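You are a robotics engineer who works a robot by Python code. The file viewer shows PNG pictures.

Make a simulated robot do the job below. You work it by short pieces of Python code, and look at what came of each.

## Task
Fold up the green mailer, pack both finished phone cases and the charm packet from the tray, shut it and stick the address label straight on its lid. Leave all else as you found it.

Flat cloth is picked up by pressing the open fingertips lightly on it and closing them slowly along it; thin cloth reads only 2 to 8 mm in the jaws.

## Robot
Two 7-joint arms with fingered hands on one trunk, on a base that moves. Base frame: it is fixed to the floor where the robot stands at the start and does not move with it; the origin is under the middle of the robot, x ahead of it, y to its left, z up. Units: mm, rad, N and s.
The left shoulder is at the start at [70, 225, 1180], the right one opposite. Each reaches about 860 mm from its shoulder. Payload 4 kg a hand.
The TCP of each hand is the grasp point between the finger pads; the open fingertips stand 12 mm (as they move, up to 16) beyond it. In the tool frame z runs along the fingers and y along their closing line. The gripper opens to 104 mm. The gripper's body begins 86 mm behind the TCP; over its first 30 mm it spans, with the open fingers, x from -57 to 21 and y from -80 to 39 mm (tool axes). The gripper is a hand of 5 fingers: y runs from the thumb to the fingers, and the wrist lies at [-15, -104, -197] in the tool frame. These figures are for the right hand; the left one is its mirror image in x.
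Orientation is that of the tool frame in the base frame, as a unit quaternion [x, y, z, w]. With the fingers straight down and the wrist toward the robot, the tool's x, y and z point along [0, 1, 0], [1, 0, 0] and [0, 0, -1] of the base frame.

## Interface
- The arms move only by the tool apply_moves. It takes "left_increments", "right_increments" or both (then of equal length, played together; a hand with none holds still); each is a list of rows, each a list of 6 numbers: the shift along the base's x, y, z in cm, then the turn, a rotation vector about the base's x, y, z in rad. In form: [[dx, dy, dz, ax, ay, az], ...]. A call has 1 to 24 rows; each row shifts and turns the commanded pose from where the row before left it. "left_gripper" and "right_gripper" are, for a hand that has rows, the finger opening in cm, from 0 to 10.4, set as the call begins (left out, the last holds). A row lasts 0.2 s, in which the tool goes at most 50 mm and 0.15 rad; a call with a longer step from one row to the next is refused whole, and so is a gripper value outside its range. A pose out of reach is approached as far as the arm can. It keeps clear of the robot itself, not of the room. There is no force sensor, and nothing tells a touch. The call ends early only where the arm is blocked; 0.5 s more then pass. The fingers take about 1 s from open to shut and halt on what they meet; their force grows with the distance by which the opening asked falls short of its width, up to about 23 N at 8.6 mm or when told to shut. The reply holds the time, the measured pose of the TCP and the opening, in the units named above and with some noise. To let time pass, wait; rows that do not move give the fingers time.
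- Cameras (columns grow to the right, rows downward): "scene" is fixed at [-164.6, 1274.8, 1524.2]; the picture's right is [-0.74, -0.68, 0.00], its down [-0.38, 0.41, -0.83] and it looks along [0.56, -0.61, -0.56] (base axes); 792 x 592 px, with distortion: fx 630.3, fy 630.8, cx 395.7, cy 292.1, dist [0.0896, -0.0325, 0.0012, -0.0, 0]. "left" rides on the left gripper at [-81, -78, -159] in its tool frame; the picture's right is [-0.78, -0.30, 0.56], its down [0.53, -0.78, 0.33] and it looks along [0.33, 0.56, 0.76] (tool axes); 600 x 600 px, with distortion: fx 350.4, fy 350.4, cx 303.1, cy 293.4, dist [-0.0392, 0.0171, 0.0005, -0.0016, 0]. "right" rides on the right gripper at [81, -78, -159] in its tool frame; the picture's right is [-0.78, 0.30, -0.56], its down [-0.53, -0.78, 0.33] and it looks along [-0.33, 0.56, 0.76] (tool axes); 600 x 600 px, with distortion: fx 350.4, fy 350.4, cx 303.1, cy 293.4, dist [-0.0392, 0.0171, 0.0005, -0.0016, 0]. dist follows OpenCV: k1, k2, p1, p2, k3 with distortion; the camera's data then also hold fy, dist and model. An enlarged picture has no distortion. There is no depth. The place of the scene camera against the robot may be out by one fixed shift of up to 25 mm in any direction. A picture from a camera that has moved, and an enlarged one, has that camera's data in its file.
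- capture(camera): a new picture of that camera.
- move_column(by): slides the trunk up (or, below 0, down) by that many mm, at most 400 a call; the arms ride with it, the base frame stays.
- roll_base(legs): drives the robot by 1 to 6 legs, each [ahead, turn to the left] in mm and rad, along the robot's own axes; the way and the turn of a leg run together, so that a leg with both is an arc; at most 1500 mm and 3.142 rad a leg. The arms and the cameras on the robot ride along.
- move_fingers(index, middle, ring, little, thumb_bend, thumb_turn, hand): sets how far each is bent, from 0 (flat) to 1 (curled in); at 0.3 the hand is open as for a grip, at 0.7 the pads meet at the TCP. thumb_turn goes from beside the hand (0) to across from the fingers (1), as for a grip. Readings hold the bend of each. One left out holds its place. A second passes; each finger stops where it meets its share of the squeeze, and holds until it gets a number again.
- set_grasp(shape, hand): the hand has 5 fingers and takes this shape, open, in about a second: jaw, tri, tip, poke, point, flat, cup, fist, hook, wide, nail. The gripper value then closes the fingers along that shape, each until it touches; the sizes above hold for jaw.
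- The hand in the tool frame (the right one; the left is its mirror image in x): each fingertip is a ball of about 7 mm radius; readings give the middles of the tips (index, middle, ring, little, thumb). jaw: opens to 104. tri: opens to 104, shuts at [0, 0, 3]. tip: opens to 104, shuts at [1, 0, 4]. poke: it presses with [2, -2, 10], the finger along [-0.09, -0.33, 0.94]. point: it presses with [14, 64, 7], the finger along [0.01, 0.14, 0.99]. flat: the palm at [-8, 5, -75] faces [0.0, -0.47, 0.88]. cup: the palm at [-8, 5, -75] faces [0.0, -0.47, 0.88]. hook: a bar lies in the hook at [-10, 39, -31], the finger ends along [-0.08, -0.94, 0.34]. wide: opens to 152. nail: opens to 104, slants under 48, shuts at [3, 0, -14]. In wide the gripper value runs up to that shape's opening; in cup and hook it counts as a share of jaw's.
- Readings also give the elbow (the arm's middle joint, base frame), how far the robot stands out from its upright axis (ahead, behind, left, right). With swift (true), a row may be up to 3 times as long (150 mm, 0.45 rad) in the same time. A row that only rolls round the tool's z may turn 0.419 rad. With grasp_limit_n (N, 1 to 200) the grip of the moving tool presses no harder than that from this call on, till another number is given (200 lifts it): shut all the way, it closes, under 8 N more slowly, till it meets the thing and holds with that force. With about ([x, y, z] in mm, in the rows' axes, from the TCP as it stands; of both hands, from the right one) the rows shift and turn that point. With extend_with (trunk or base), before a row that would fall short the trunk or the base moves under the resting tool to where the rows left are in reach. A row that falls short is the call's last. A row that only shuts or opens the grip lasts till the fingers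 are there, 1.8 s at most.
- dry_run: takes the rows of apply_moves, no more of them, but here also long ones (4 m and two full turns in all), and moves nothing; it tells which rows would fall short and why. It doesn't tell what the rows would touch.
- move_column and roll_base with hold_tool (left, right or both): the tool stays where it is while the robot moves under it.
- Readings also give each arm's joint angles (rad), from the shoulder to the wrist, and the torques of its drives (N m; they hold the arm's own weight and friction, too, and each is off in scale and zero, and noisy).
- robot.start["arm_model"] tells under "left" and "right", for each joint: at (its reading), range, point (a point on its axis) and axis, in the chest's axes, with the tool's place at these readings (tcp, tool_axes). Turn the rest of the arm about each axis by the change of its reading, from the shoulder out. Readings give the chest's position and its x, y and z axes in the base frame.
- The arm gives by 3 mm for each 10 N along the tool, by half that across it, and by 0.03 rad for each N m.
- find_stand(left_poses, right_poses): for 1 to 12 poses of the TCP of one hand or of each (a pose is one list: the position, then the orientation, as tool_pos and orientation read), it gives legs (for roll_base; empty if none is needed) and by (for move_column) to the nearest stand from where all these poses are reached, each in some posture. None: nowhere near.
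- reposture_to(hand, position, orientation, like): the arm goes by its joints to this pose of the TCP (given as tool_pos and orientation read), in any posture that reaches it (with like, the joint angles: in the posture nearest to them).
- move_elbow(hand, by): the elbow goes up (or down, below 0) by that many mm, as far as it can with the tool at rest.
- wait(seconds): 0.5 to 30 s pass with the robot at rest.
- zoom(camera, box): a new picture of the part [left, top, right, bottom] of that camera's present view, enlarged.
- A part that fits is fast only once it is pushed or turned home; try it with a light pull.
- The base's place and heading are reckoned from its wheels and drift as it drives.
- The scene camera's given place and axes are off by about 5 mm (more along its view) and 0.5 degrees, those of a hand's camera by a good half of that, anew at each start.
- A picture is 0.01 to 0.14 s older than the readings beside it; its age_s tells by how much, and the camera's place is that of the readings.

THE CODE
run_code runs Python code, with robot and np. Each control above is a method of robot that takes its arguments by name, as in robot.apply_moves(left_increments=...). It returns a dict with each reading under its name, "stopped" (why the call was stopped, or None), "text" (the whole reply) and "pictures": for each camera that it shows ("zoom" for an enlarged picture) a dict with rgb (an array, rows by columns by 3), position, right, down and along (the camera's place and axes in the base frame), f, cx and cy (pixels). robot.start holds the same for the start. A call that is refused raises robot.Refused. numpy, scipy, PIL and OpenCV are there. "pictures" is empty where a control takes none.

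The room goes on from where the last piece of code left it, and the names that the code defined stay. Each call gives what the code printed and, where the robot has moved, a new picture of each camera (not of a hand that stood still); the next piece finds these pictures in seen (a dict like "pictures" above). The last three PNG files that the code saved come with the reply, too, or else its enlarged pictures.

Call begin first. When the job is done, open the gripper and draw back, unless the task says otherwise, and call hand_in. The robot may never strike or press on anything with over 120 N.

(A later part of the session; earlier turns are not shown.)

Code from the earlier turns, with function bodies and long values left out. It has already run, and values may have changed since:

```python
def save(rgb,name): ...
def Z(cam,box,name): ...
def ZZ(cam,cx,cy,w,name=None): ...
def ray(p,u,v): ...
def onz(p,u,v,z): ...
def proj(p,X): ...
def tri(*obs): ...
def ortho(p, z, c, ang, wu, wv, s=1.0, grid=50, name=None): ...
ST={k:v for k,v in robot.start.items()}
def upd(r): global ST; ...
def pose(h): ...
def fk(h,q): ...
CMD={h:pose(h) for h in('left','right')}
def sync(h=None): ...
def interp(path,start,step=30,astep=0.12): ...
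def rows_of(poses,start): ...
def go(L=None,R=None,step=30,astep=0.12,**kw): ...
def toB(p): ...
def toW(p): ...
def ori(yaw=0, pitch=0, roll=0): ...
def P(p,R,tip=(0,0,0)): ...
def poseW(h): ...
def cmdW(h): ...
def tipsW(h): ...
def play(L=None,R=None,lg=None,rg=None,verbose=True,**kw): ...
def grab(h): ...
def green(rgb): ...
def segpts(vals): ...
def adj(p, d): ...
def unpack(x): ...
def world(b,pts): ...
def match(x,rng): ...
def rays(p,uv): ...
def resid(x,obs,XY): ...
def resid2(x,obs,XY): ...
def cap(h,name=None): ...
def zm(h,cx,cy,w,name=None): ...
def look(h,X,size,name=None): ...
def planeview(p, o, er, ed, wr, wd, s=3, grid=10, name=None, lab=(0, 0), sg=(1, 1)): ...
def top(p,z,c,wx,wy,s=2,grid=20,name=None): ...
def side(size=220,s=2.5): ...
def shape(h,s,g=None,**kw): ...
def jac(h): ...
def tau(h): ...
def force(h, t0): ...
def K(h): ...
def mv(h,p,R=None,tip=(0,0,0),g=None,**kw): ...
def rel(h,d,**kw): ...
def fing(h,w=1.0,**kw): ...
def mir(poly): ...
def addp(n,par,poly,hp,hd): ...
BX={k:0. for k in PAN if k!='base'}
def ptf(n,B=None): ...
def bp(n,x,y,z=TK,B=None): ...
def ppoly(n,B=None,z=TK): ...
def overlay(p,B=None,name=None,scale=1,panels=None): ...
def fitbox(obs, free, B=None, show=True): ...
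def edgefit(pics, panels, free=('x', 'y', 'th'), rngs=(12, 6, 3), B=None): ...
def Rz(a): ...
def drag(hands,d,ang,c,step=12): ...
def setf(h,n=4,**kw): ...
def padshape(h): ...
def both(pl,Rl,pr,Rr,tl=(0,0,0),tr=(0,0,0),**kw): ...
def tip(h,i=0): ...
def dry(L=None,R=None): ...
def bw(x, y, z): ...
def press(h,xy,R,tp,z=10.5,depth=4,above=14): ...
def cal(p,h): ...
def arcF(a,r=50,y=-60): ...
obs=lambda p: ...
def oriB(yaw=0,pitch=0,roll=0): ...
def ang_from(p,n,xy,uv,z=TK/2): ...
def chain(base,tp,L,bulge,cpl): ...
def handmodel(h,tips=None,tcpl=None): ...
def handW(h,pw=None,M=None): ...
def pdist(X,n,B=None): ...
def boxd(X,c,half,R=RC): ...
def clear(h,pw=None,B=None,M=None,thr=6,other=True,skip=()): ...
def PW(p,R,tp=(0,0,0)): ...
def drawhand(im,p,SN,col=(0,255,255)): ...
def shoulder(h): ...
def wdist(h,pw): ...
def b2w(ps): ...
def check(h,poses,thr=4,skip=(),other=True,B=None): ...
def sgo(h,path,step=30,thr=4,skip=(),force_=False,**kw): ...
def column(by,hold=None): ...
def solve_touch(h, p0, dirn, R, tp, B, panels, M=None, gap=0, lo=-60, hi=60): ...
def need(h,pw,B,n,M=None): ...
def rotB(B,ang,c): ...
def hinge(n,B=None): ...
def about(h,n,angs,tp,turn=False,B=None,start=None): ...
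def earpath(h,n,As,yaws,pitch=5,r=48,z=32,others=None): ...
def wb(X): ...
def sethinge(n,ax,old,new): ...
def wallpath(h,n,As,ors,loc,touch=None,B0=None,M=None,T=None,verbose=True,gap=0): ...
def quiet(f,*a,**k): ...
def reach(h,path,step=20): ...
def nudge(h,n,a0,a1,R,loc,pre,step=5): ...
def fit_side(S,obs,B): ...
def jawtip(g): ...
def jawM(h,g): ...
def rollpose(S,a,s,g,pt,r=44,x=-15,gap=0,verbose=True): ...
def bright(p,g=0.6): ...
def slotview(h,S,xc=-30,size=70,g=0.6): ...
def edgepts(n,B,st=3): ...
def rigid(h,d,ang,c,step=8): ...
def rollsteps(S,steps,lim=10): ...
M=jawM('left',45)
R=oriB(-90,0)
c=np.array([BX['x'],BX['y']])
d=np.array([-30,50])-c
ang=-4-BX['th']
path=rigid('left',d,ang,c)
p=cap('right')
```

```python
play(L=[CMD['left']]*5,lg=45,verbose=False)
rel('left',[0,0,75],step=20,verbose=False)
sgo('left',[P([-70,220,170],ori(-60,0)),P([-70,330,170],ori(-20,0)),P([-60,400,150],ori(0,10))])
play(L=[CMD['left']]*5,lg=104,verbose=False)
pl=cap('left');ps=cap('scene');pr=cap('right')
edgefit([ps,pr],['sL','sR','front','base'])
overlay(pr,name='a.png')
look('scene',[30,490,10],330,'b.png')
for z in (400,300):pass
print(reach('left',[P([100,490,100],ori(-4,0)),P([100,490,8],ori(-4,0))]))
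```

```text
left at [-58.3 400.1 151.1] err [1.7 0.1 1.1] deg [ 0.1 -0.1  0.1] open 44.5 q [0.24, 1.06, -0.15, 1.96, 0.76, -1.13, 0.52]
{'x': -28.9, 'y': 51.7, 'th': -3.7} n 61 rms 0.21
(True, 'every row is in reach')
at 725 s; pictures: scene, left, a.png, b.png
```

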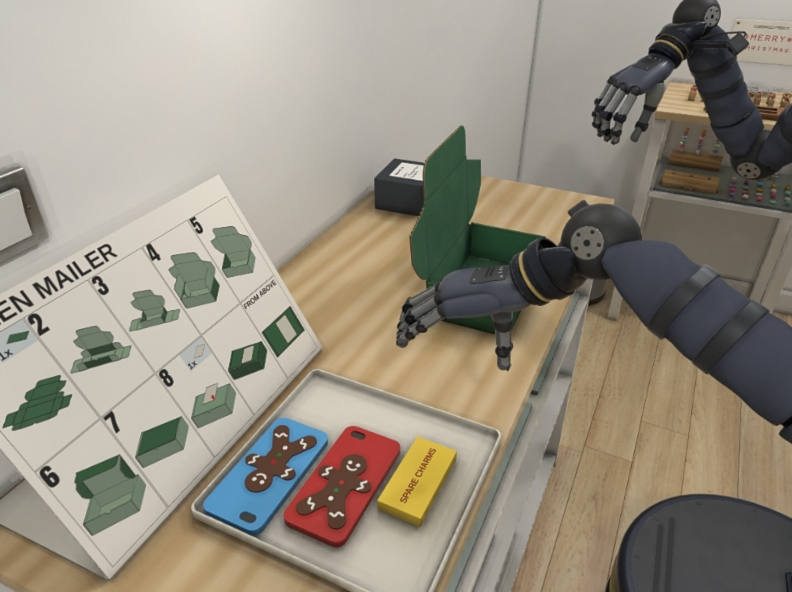

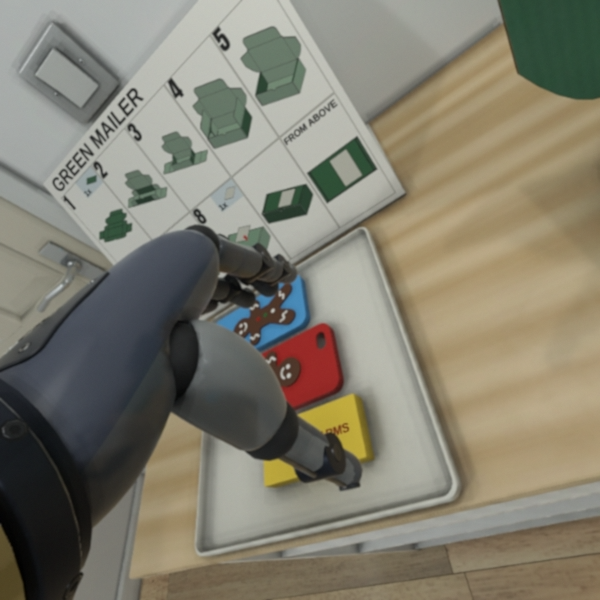

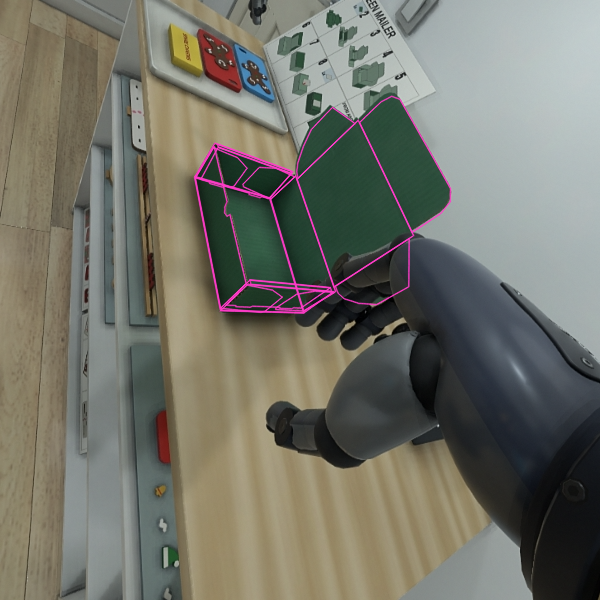

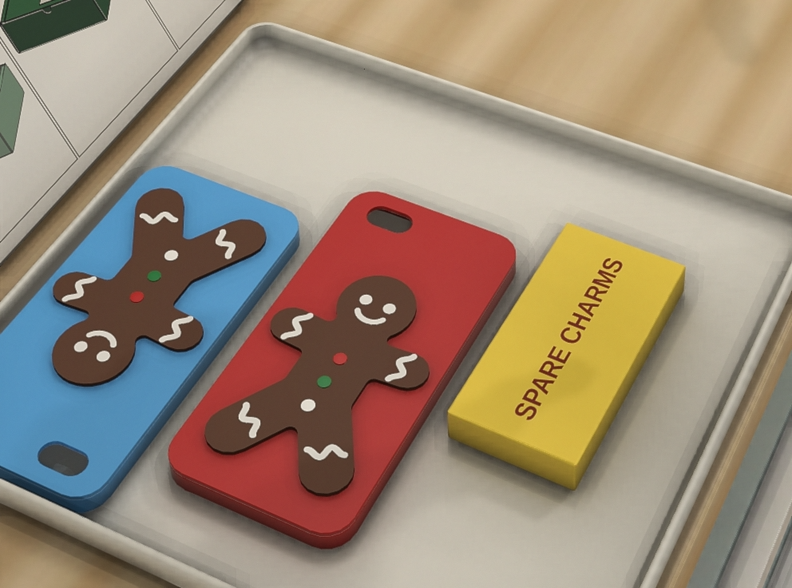

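```python
pl0=cap('left');pz=look('scene',[40,520,10],330)
sgo('left',[P([10,640,130],ori(10,0))])
pl=cap('left')
top(pl,14,(40,500),330,300,s=3,name='a.png');top(pz,14,(40,500),330,300,s=3,name='b.png')
```

```text
left at [ 11.  640.2 131.2] err [1.  0.2 1.2] deg [-0.2  0.  -0.3] open 98.3 q [0.82, 0.97, -0.28, 0.89, 0.98, -1.12, -0.2]
at 728 s; pictures: scene, left, a.png, b.png
```

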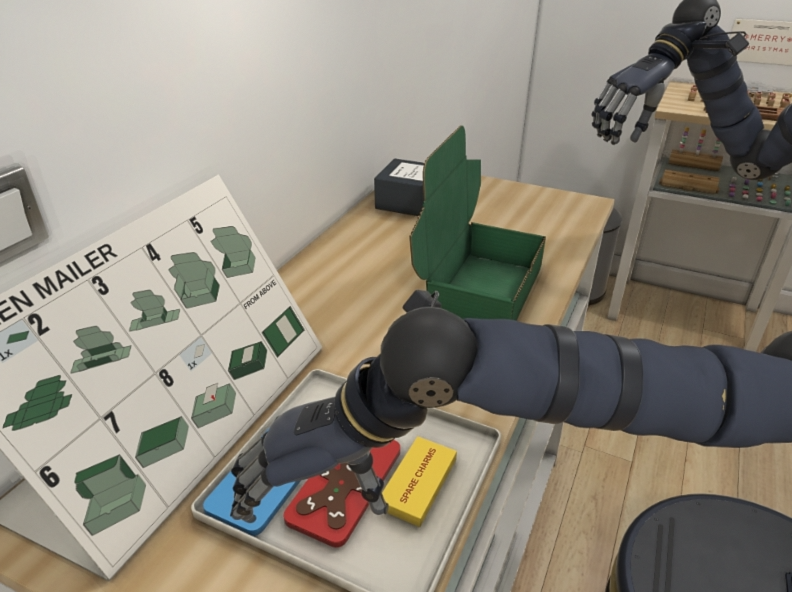

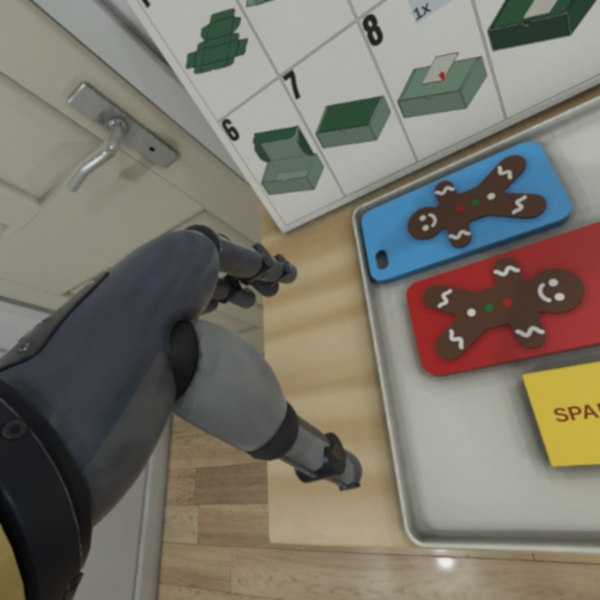

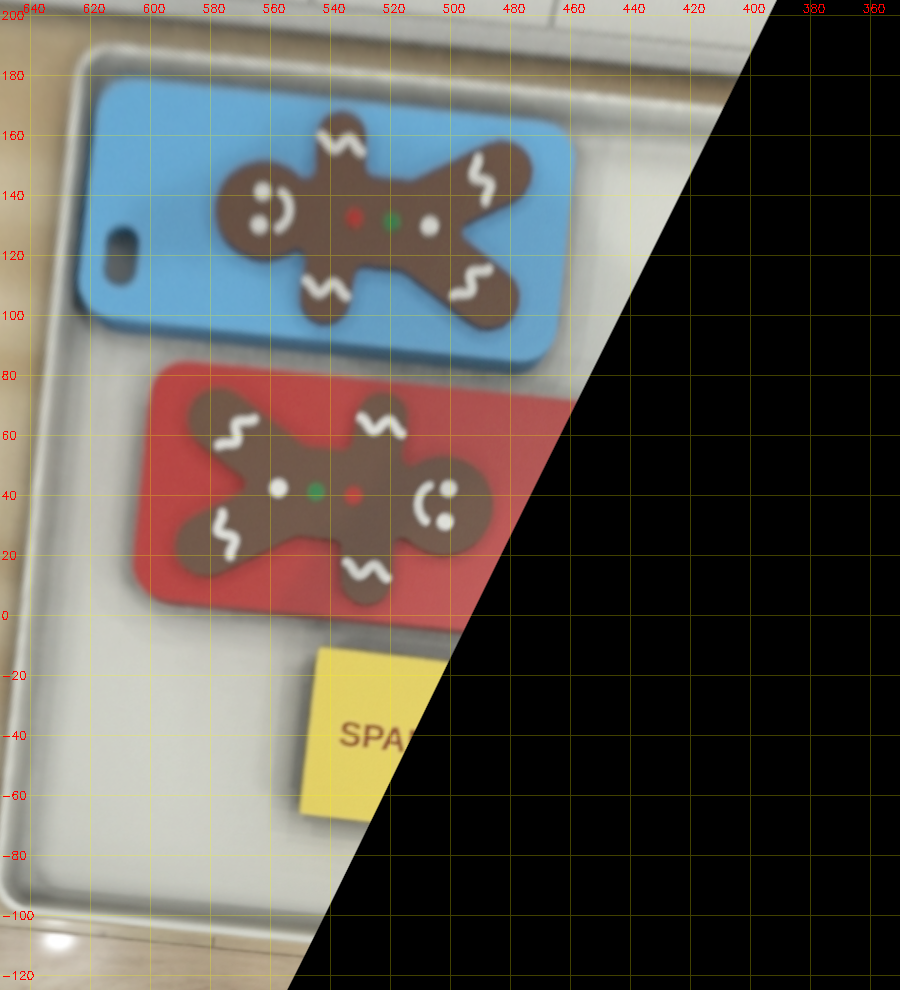

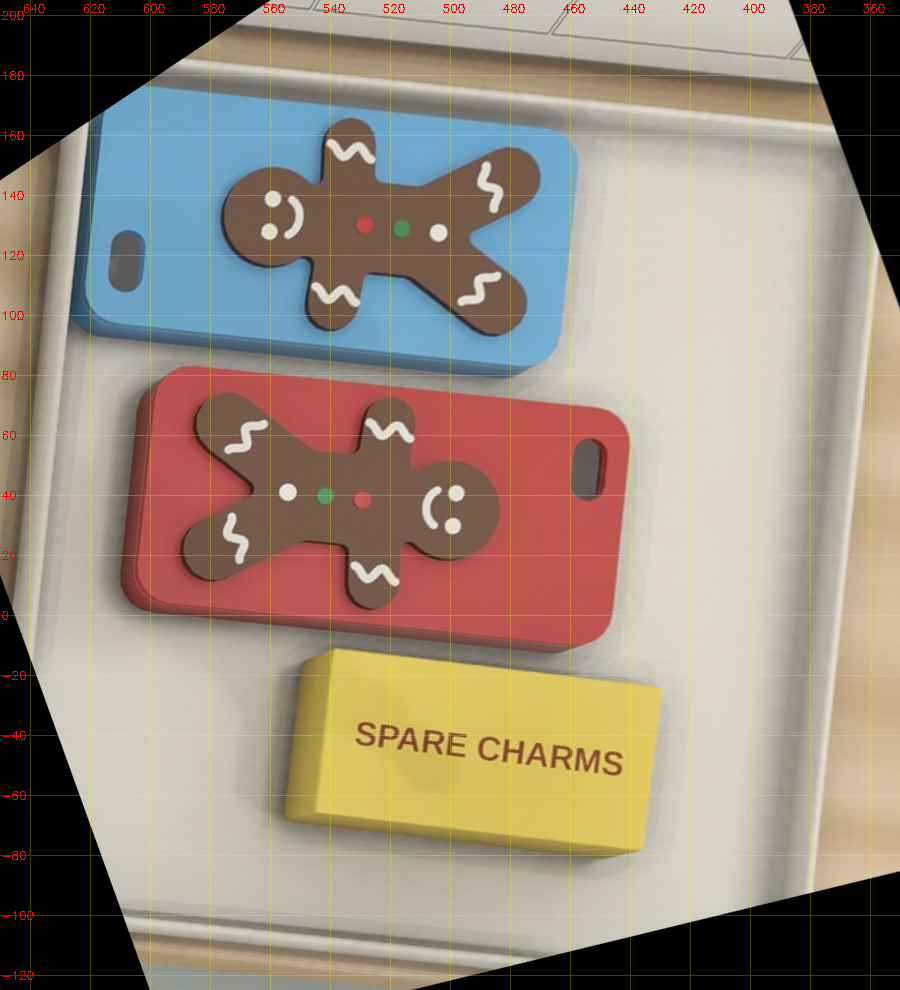

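```python
RED=np.array([37,524.]);BLU=np.array([130.5,541.5]);PKT=np.array([-45.5,494.])
R=ori(-96.6,0)
sgo('left',[P([-45,520,130],ori(-45,0)),P([*PKT,90],R)])
shape('left','wide',135)
print(ST['left_opening'],ST['left_fingertips'])
print(reach('left',[P([*PKT,10],R)]))
pl=cap('left');top(pl,21,PKT,200,240,s=3,name='a.png')
```

```text
left at [-44.4 494.7  92.6] err [1.1 0.7 2.6] deg [-0.3 -0.2  0.2] open 98.3 q [1.18, 0.71, -0.52, 0.35, 1.31, -1.86, -2.07]
134.7 [[-6.1, 73.2, -7.8], [10.8, 73.4, -6.6], [27.1, 74.7, -9.1], [42.6, 70.2, -29.8], [0.6, -75.3, -7.7]]
(False, 'left hand would fall short: row 2, 3, 4 (row 2: the arm is stretched; short by 12.0 mm and 0.0 rad; the last pose is in reach with the trunk moved by -100.0 mm; with exte')
at 735 s; pictures: scene, left, a.png
```

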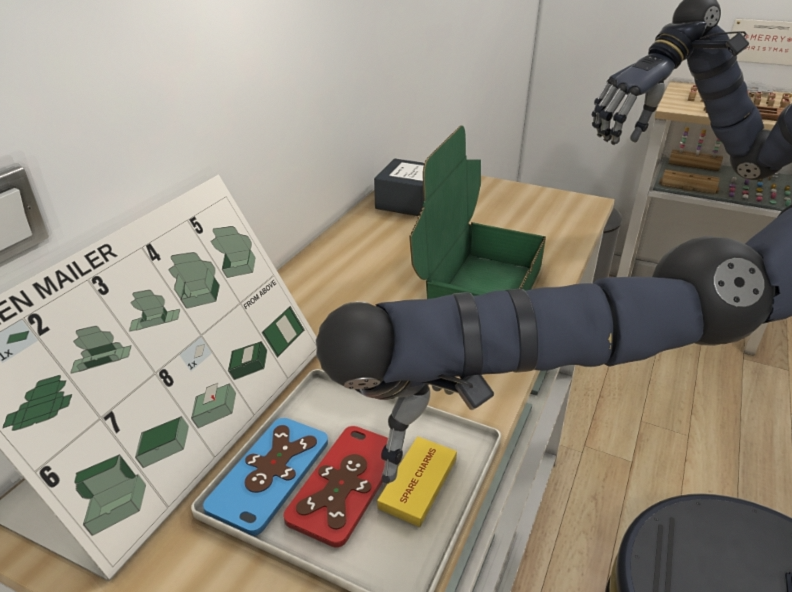

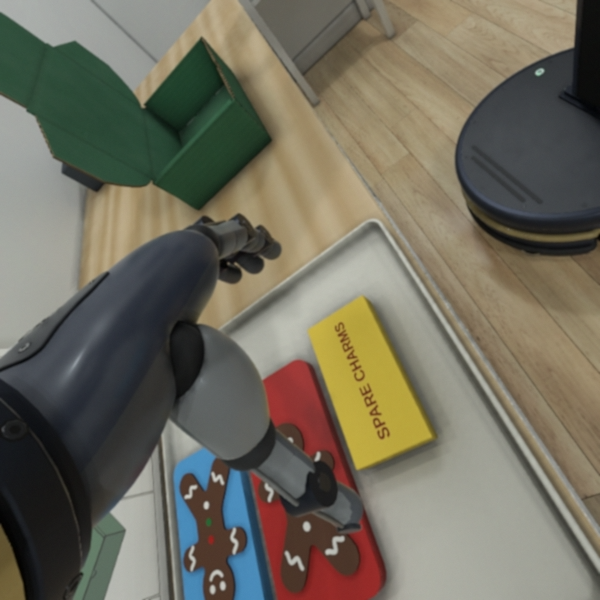

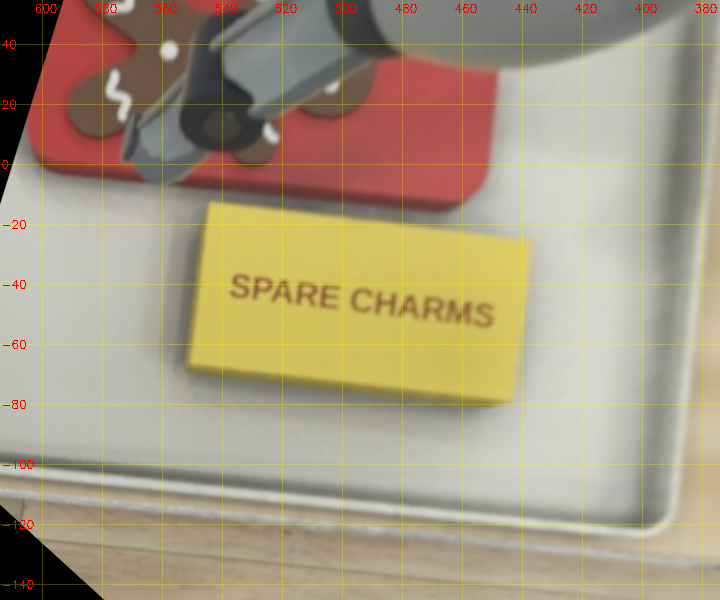

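```python
PKT=np.array([-45.9,494.1])
sgo('right',[P([-200,-330,270],ori(70,10))])
p_,R_=P([-170,-340,280],ori(10,20))
r=upd(robot.reposture_to(hand='right',position=list(map(float,p_)),orientation=list(map(float,R_.as_quat())),like=[0.4,0.8,-0.1,2.0,0.8,-1.2,0.3]))
upd(robot.wait(seconds=0.5));sync('right');print(poseW('right')[0],ST['right_joint angles'])
column(-110,'left')
R=ori(-96.6,0);print(reach('left',[P([*PKT,90],R),P([*PKT,6],R)]))
print(toW(ST['left_elbow']),toW(ST['right_elbow']))
```

```text
right at [-202.7 -328.3  270.7] err [-2.7  1.7  0.7] deg [ 0.1 -0.1  0.1] open 45.0 q [0.53, 1.03, 0.04, 1.78, -1.28, 1.72, 2.36]
[-169.6 -340.4  278.4] [-0.251, 1.309, 0.51, 2.265, 1.173, -0.991, 0.401]
chest [-627.2   34.6  292.6] [-44.3 494.2  91.1] [-170.3 -340.5  169.8]
(True, 'every row is in reach')
[-299.9  470.4  243.1] [-589.8 -511.9  210. ]
at 744 s; pictures: scene, right
```

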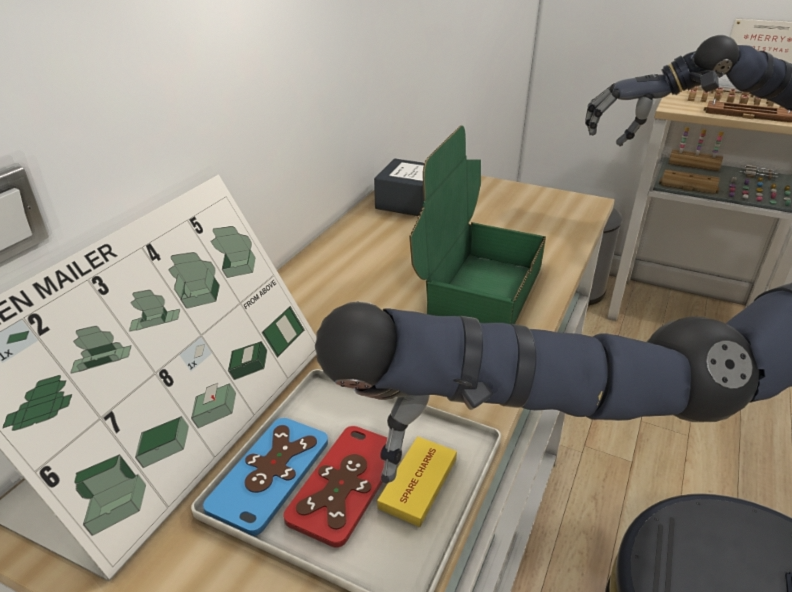

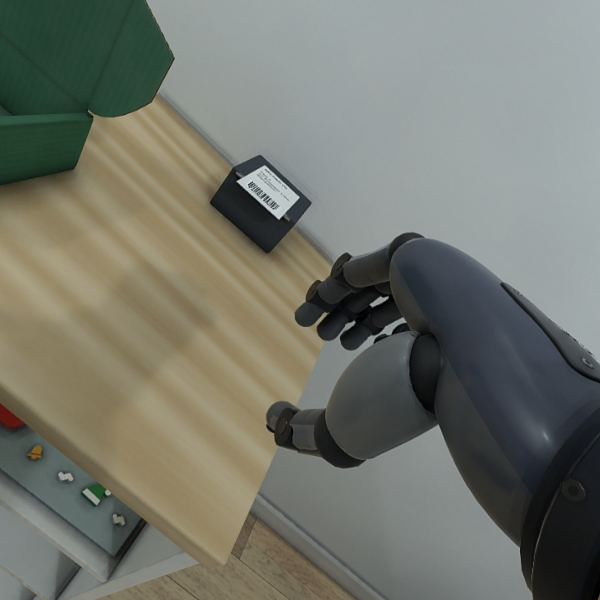

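```python
R=ori(-96.6,0);c=PKT+Rz(-6.6).apply([-4,0,0])[:2]
play(L=[P([*c,90],R)]*3,lg=128,verbose=False)
mv('left',[*c,40],R,verbose=False);t0=tau('left');mv('left',[*c,15],R,step=8);print(force('left',t0),tipsW('left'))
play(L=[CMD['left']]*6,lg=90,grasp_limit_n=8)
print(tipsW('left'),force('left',t0))
rel('left',[0,0,45],step=10)
look('scene',[-40,490,40],260,'a.png')
```

```text
left at [-51.7 494.7  19.1] err [-1.9  0.2  4.1] deg [ 0.8 -0.2 -0.3] open 127.7 q [1.15, 0.8, -0.59, 0.55, 1.44, -1.9, -1.93]
[-0.1  0.8  5.7] [[-66.3 425.7  21.7]
 [-49.2 423.5  20.7]
 [-33.9 420.3  24.7]
 [-17.3 420.9  46.2]
 [-42.9 566.2  26.1]]
left at [-49.9 497.6  23. ] err [-0.1  3.1  8. ] deg [ 2.  -0.5 -0. ] open 96.7 q [1.15, 0.81, -0.59, 0.57, 1.44, -1.9, -1.92]
[[-61.4 450.   15.8]
 [-45.3 447.2  17.3]
 [-28.4 442.1  21.8]
 [-12.5 439.8  37.7]
 [-42.7 560.8  25.5]] [-0.6  8.8 13. ]
left at [-51.2 495.1  61.2] err [-1.4  0.6  1.2] deg [ 0.4  0.1 -0.3] open 87.4 q [1.2, 0.82, -0.57, 0.59, 1.44, -1.98, -1.87]
at 755 s; pictures: scene, left, a.png
```

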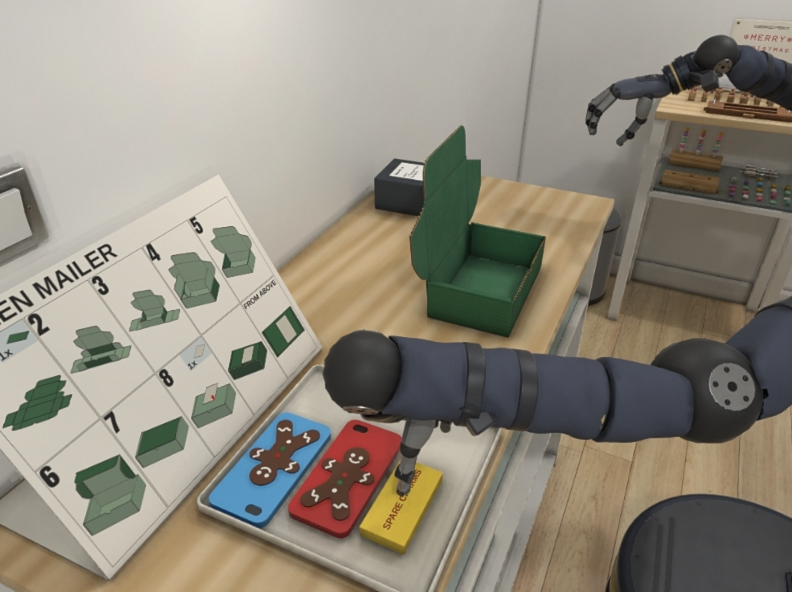

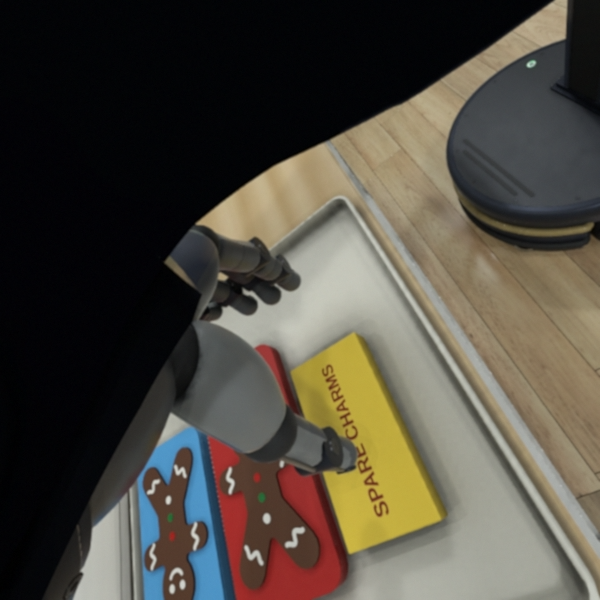

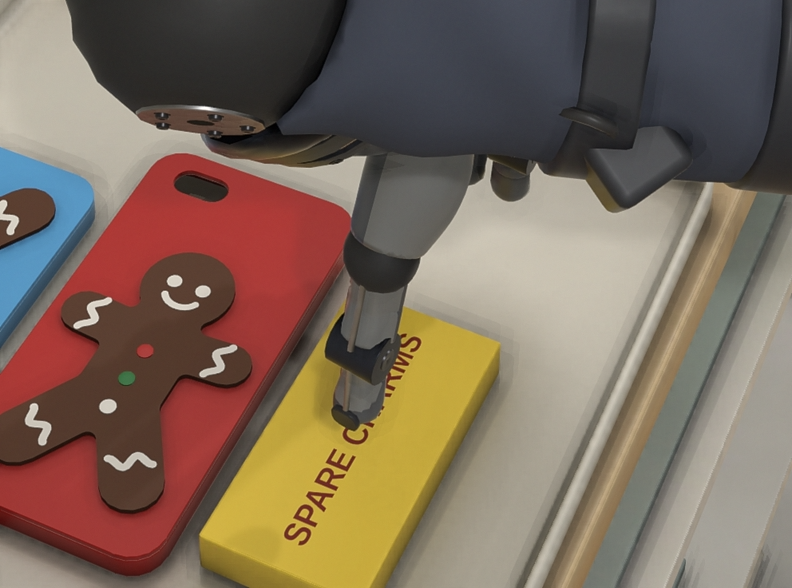

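```python
import cv2
pz=look('scene',[-40,500,40],260)
im=pz['rgb'].copy()
for t in tipsW('left'):
    u,v=proj(pz,t)[0];cv2.circle(im,(int(u),int(v)),int(7*pz['f']/np.linalg.norm(t-pz['position'])),(255,0,255),1)
save(im,'a.png')
pl=cap('left');im=pl['rgb'].copy()
for t in tipsW('left'):
    u,v=proj(pl,t)[0];cv2.circle(im,(int(u),int(v)),int(7*pl['f']/np.linalg.norm(t-pl['position'])),(255,0,255),1)
save(im,'b.png')
top(pl,21,(-20,520),200,240,s=3,name='c.png')
print(tipsW('left'),ST['left_fingertips'],ST['left_bend'])
```

```text
[[-63.8 444.2  56.8]
 [-47.2 441.9  56.9]
 [-29.9 439.5  61.3]
 [-13.8 437.6  77.1]
 [-44.9 547.6  58.3]] [[-6.4, 52.1, 4.1], [10.4, 52.4, 3.9], [27.8, 52.7, -0.5], [44.0, 52.6, -16.4], [0.0, -52.8, 3.2]] [0.36, 0.36, 0.35, 0.36, 0.37, 0.98]
at 755 s; pictures: a.png, b.png, c.png
```

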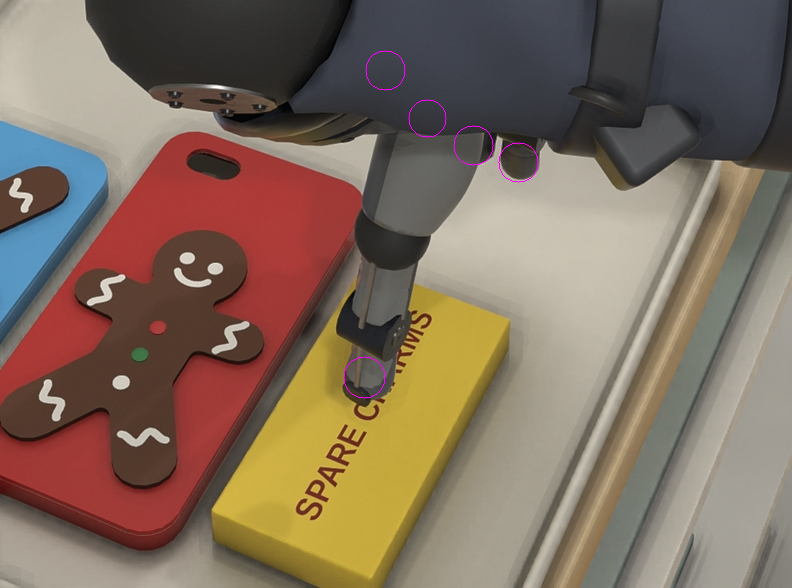

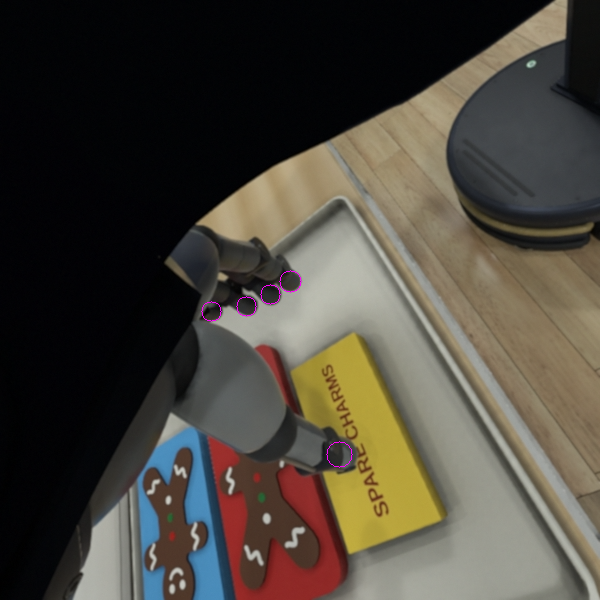

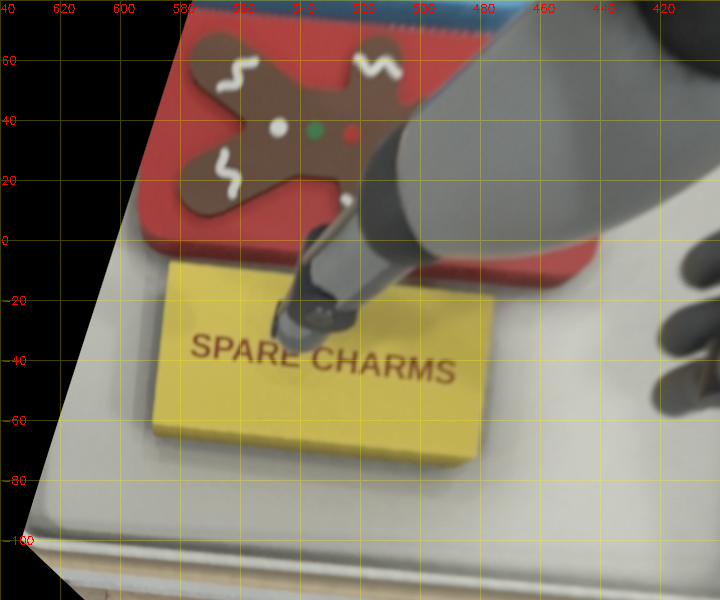

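```python
rel('left',[0,0,60],step=10,verbose=False)
sgo('left',[P([-70,520,140],ori(-50,0)),P([-90,560,140],ori(-6,0))],step=12)
shape('left','jaw',80,grasp_limit_n=10)
upd(robot.roll_base(legs=[[100,0]]));upd(robot.wait(seconds=0.5));sync()
print('chest',toW(ST['chest position']),poseW('left')[0],poseW('right')[0])
sgo('left',[P([-10,610,140],ori(5,0))],step=15)
pl=cap('left');top(pl,15,(40,520),330,260,s=3,name='a.png')
```

```text
left at [-91.8 560.7 140.8] err [-1.8  0.7  0.8] deg [-0.  -0.2 -0. ] open 87.4 q [0.8, 1.55, -0.64, 1.55, 1.59, -1.08, -0.06]
chest [-527.    28.5  292.9] [ 10.7 553.6 141.5] [ -71.3 -347.1  171.3]
left at [-11.6 611.2 139.8] err [-1.6  1.2 -0.2] deg [-0.2  0.   0. ] open 81.3 q [0.75, 1.66, -0.69, 1.5, 1.61, -1.0, 0.03]
at 767 s; pictures: scene, right, left, a.png
```

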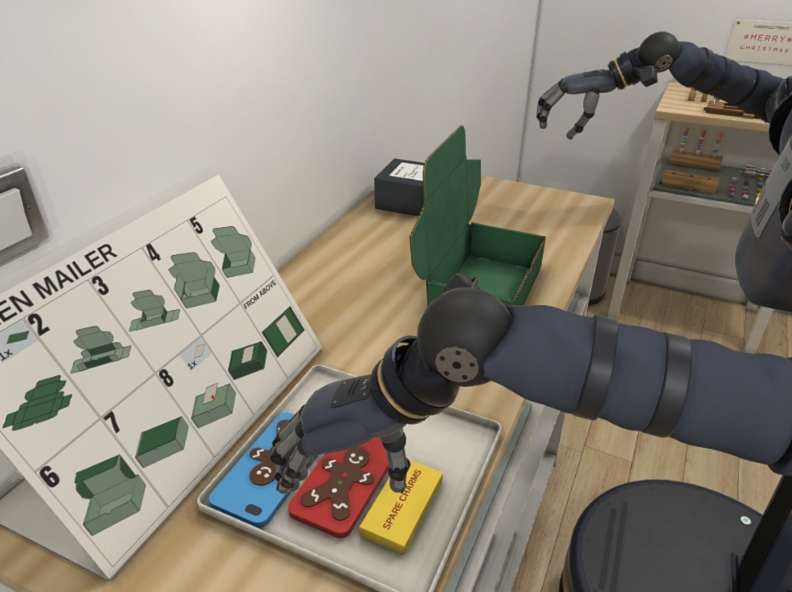

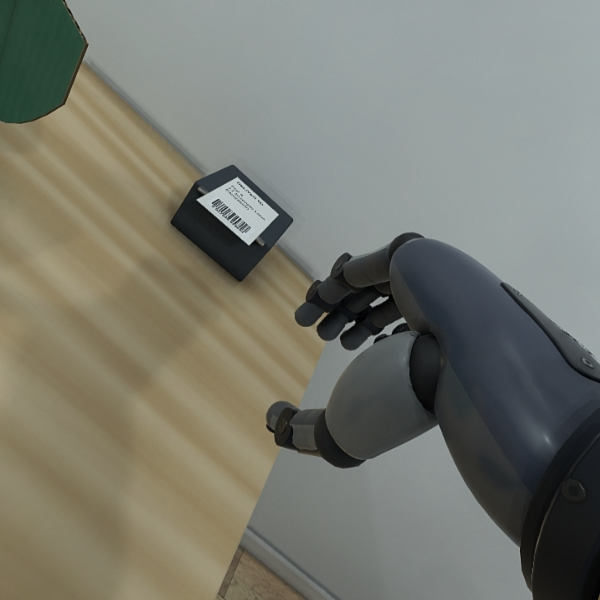

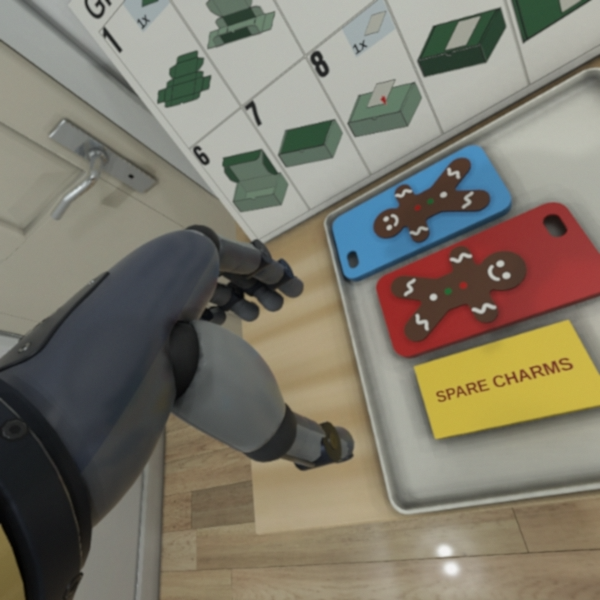

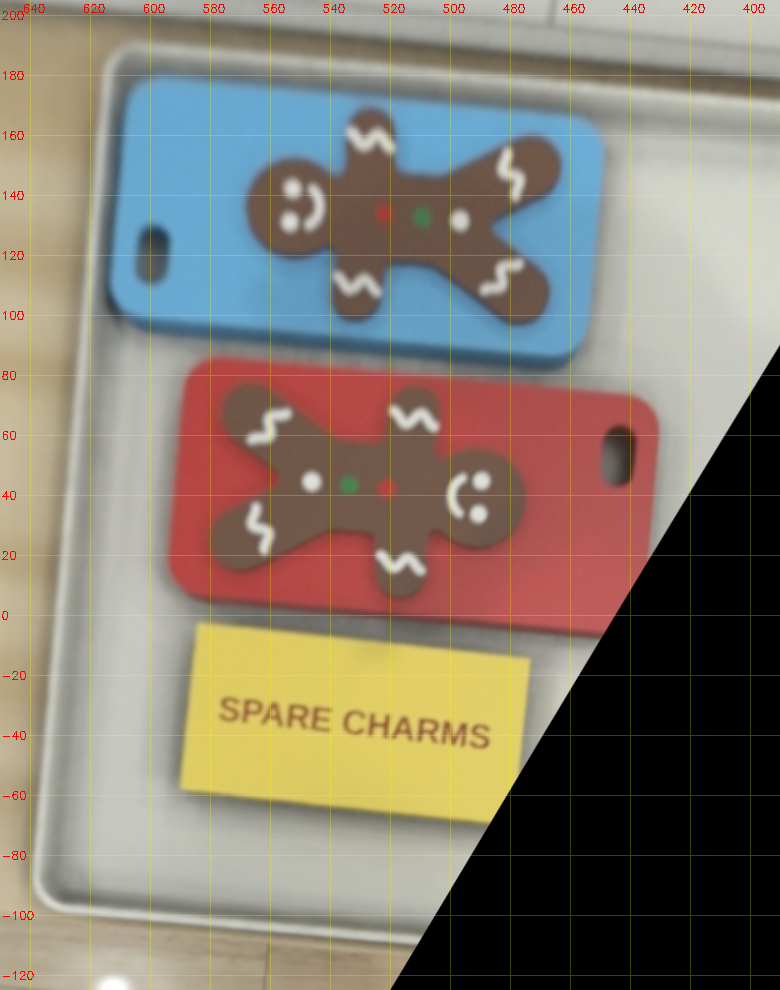

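```python
def mvc(h,p,R=None,tp=(0,0,0),n=1,**kw):
    R=cmdW(h)[1] if R is None else R;p=np.array(p,float);tp=np.array(tp,float)
    mv(h,p,R,tp,verbose=False,**kw);off=np.zeros(3)
    for i in range(n):
        q,Rq=poseW(h);e=q+Rq.apply(tp)-p
        if np.linalg.norm(e)<0.8 or np.linalg.norm(e)>5: break
        off-=e;mv(h,p+off,R,tp,verbose=False)
    q,Rq=poseW(h);print(h,'tip at',q+Rq.apply(tp));return off
PKT=np.array([-37.2,531.5,0]);R=ori(-6,0);ex=Rz(-6).apply([1,0,0]);ey=Rz(-6).apply([0,1,0])
mv('left',PKT+[0,0,70],R,g=62,step=20)
ft=np.array(ST['left_fingertips']);print(ft)
tp=np.array([0,ft[:3,1].mean(),ft[:2,2].mean()])
e0=PKT+ex*27.3-ey*3
off=mvc('left',e0+ex*8.5+[0,0,34],R,tp,step=12);t0=tau('left')
mv('left',e0+ex*8.5+[0,0,23]+off,R,tp,step=4);print(force('left',t0),tipsW('left'))
mv('left',e0+ex*0+[0,0,22.5]+off,R,tp,step=3);print(force('left',t0),tipsW('left'))
pl=cap('left');top(pl,21,(-30,520),160,200,s=4,name='a.png')
```

```text
left at [-37.5 532.5  69.2] err [-0.3  1.  -0.8] deg [ 0.3 -0.1  0. ] open 62.5 q [0.67, 1.75, -0.88, 1.78, 1.64, -0.69, 0.05]
[[ -5.6  37.    5. ]
 [ 11.2  37.7   3.8]
 [ 28.5  37.8  -0.1]
 [ 42.7  39.8 -12. ]
 [  0.1 -38.6   3.1]]
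left tip at [ -2.3 525.1  34.3]
left at [-39.4 529.4  27.5] err [-0.2  0.7  0.1] deg [ 0.2 -0.1  0.1] open 62.5 q [0.62, 1.72, -0.95, 1.78, 1.57, -0.58, 0.08]
[-2.5 -0.3  2.7] [[ -3.1 520.   22.6]
 [ -0.7 536.6  23.8]
 [  1.1 553.8  27.8]
 [  4.6 567.7  39.8]
 [-77.8 533.4  24.3]]
left at [-48.8 530.4  26.9] err [-1.2  0.8  0. ] deg [ 0.2 -0.1  0.1] open 62.1 q [0.61, 1.75, -0.97, 1.8, 1.58, -0.56, 0.08]
[ 0.2 -0.3  1.2] [[-11.7 520.3  23.5]
 [-10.2 537.7  23.2]
 [ -8.3 554.9  27.2]
 [ -4.9 568.8  39.2]
 [-87.2 534.5  23.7]]
at 772 s; pictures: scene, left, a.png
```

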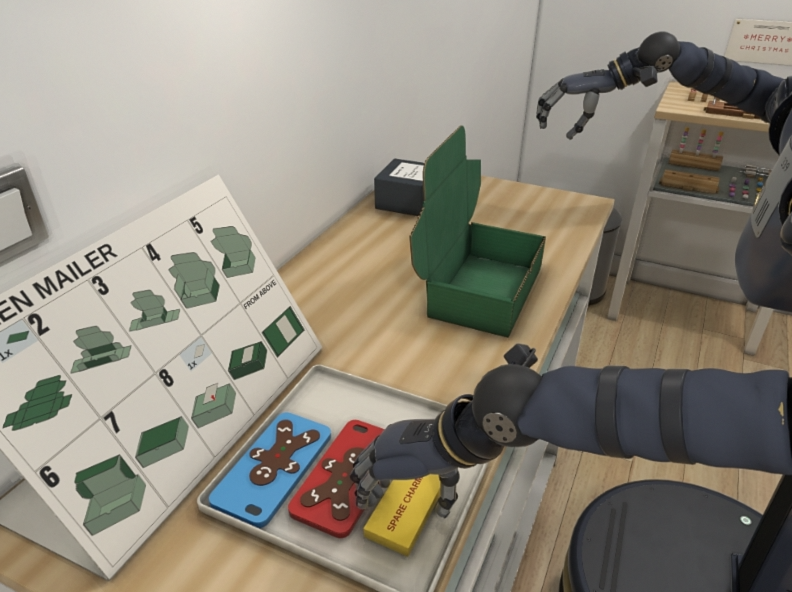

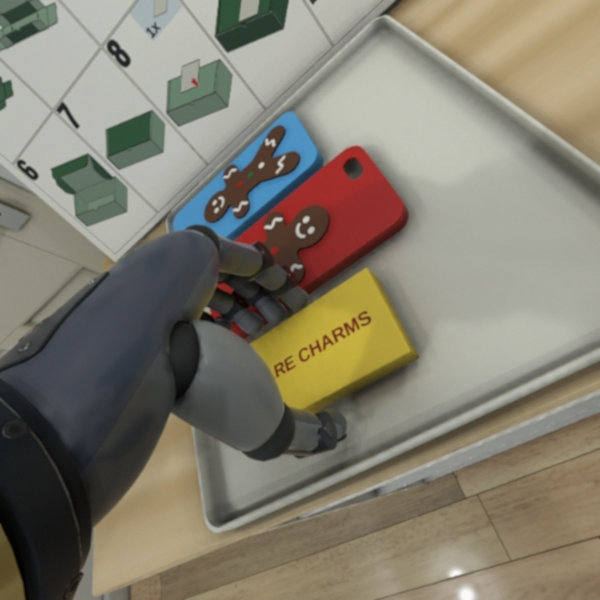

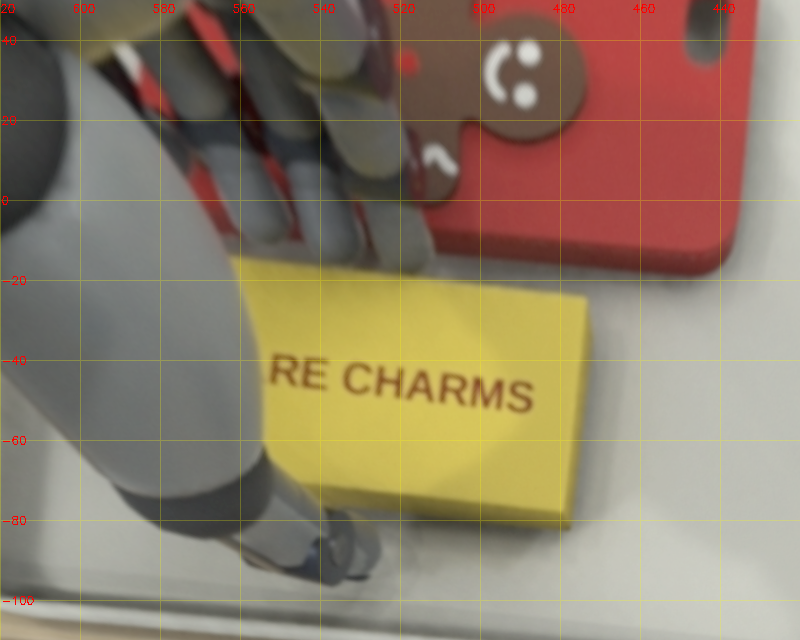

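```python
mv('left',e0+ex*1.5+[0,0,14]+off,R,tp,step=3);print(force('left',t0),tipsW('left')[[0,1,4]])
play(L=[CMD['left']]*6,lg=40,grasp_limit_n=9);print(force('left',t0),tipsW('left')[[0,1,4]])
rel('left',[0,0,40],step=8)
look('scene',[-40,520,40],260,'a.png')
```

```text
left at [-46.5 530.4  17.4] err [-0.3  1.  -1. ] deg [ 0.3 -0.1  0.1] open 62.1 q [0.6, 1.74, -0.97, 1.79, 1.57, -0.54, 0.09]
[-1.6 -0.3  2.3] [[ -9.3 520.2  13.9]
 [ -7.8 537.7  13.7]
 [-84.8 534.5  14.3]]
left at [-46.4 530.2  17.4] err [-0.2  0.8 -1. ] deg [ 0.2 -0.   0.1] open 48.6 q [0.6, 1.74, -0.97, 1.79, 1.57, -0.54, 0.09]
[-0.9 -0.1  1.4] [[-15.9 520.9  13.5]
 [-14.3 537.4  13.6]
 [-79.9 533.8  14.2]]
left at [-47.6 530.2  58.3] err [-1.5  0.8 -0.1] deg [ 0.3 -0.1  0.1] open 48.6 q [0.64, 1.78, -0.91, 1.81, 1.64, -0.63, 0.06]
at 776 s; pictures: scene, left, a.png
```

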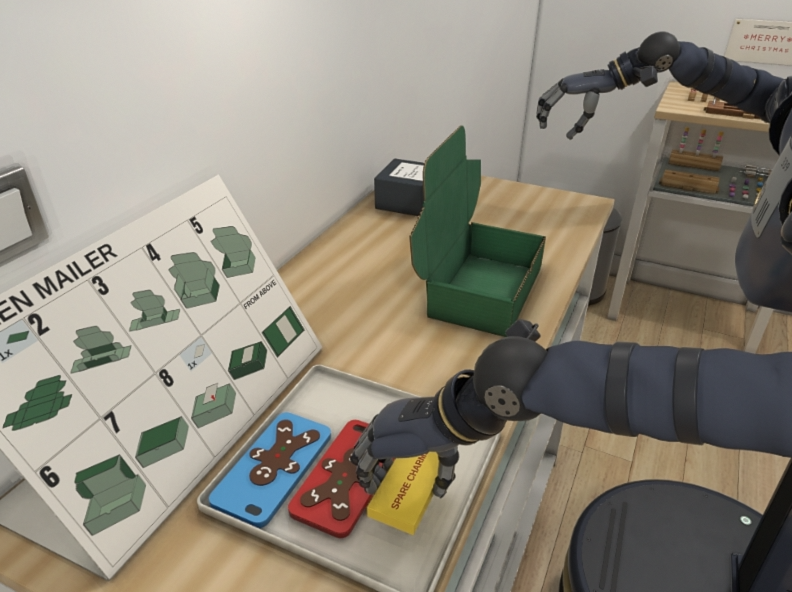

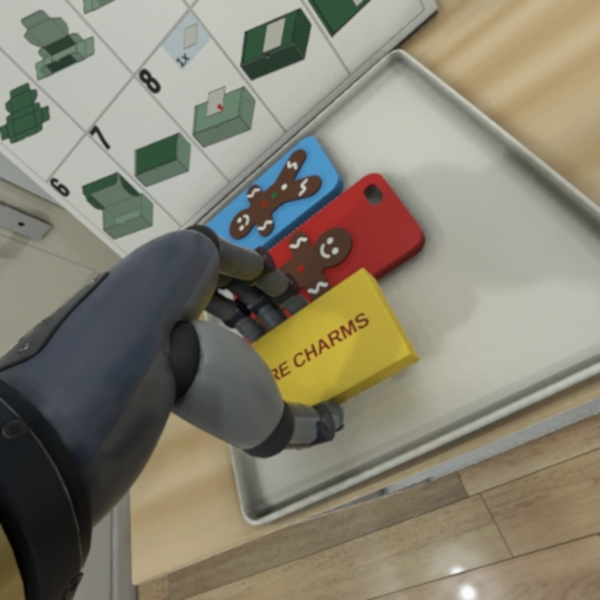

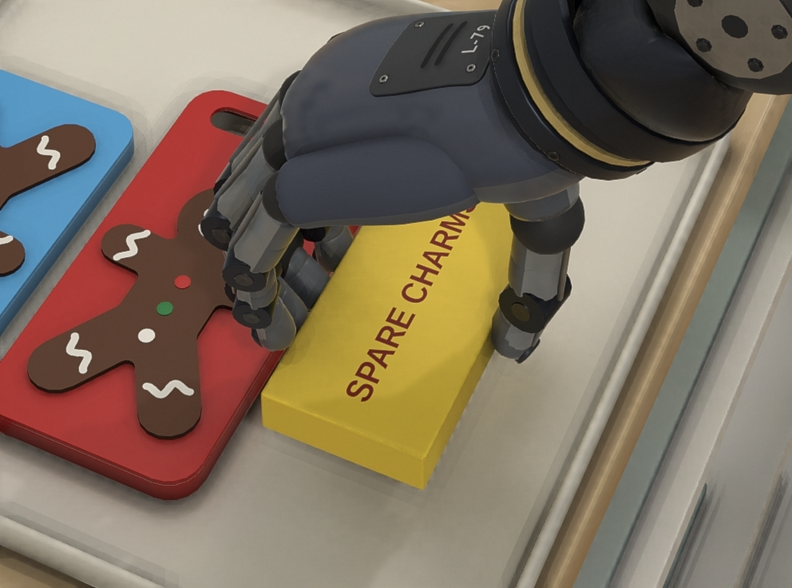

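```python
tpP=np.array([0,0,4.0]);PARK=np.array([-20,280,0.])
go(L=[P([-47,530,70],R),P(PARK+[0,0,70],R)],step=25,verbose=False)
off=mvc('left',PARK+[0,0,22],R,tpP,step=12);t0=tau('left')
for z in (14,12,10):
    mv('left',PARK+[0,0,z]+off,R,tpP,step=4,verbose=False);f=force('left',t0);print(z,f,tipsW('left')[0])
    if f[2]>4: break
```

```text
left tip at [-19.3 279.8  23.4]
14 [ 0.7 -0.1  0.1] [  9.5 270.7  13.7]
12 [0.4 0.1 0.5] [  9.6 270.2  12.3]
10 [0.8 0.3 1. ] [  9.4 270.6   9.8]
at 782 s; pictures: scene, left
```

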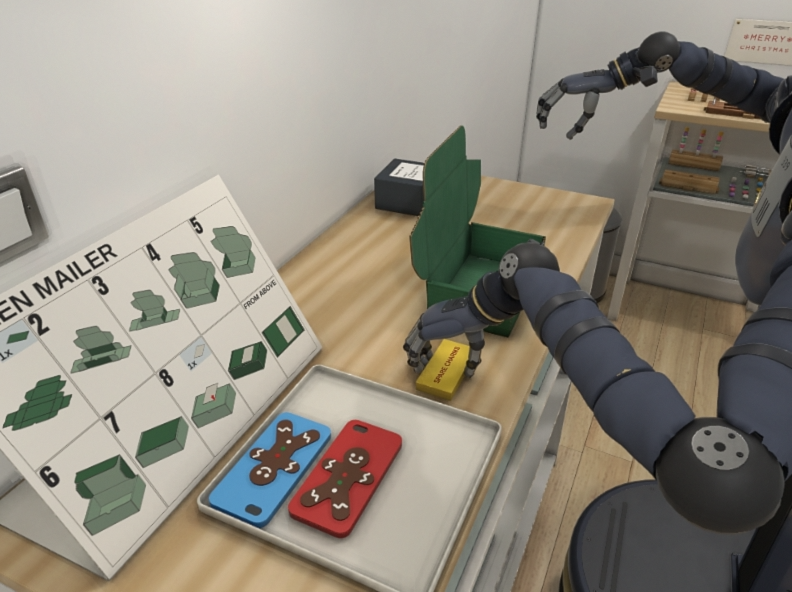

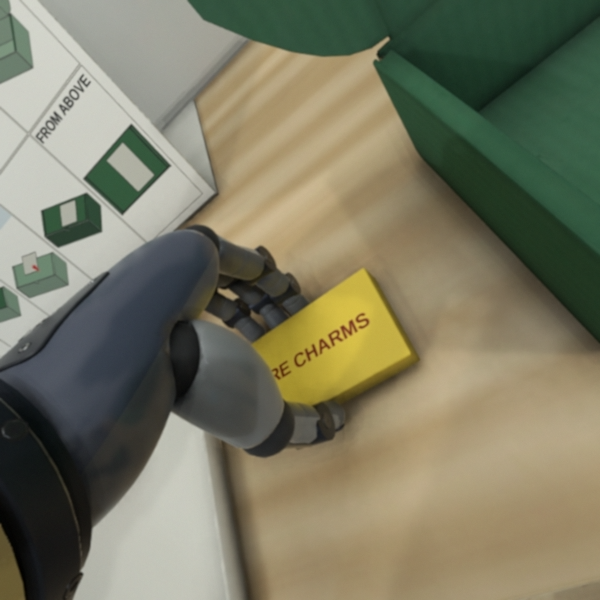

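```python
mv('left',PARK+[0,0,8.5]+off,R,tpP,step=4,verbose=False);print(force('left',t0),tipsW('left')[0])
PARKPOSE=cmdW('left')
play(L=[CMD['left']]*4,lg=68,verbose=False)
rel('left',[0,0,60],step=15,verbose=False)
mv('left',[25,512,70],ori(-5.5,0),g=90,step=25)
ft=np.array(ST['left_fingertips']);print(ft)
pl=cap('left');top(pl,15,(80,500),240,240,s=3.5,name='a.png')
```

```text
[1.  0.5 3.6] [  9.  270.4   9.5]
left at [ 25.1 511.8  70.1] err [ 0.1 -0.2  0.1] deg [-0.2  0.   0.1] open 92.1 q [0.65, 1.48, -0.67, 1.64, 1.43, -0.93, 0.11]
[[ -6.6  51.5   3.8]
 [ 10.6  52.4   4.4]
 [ 27.4  52.1   0.4]
 [ 43.2  52.4 -16.2]
 [  0.5 -54.2   3.1]]
at 788 s; pictures: scene, left, a.png
```

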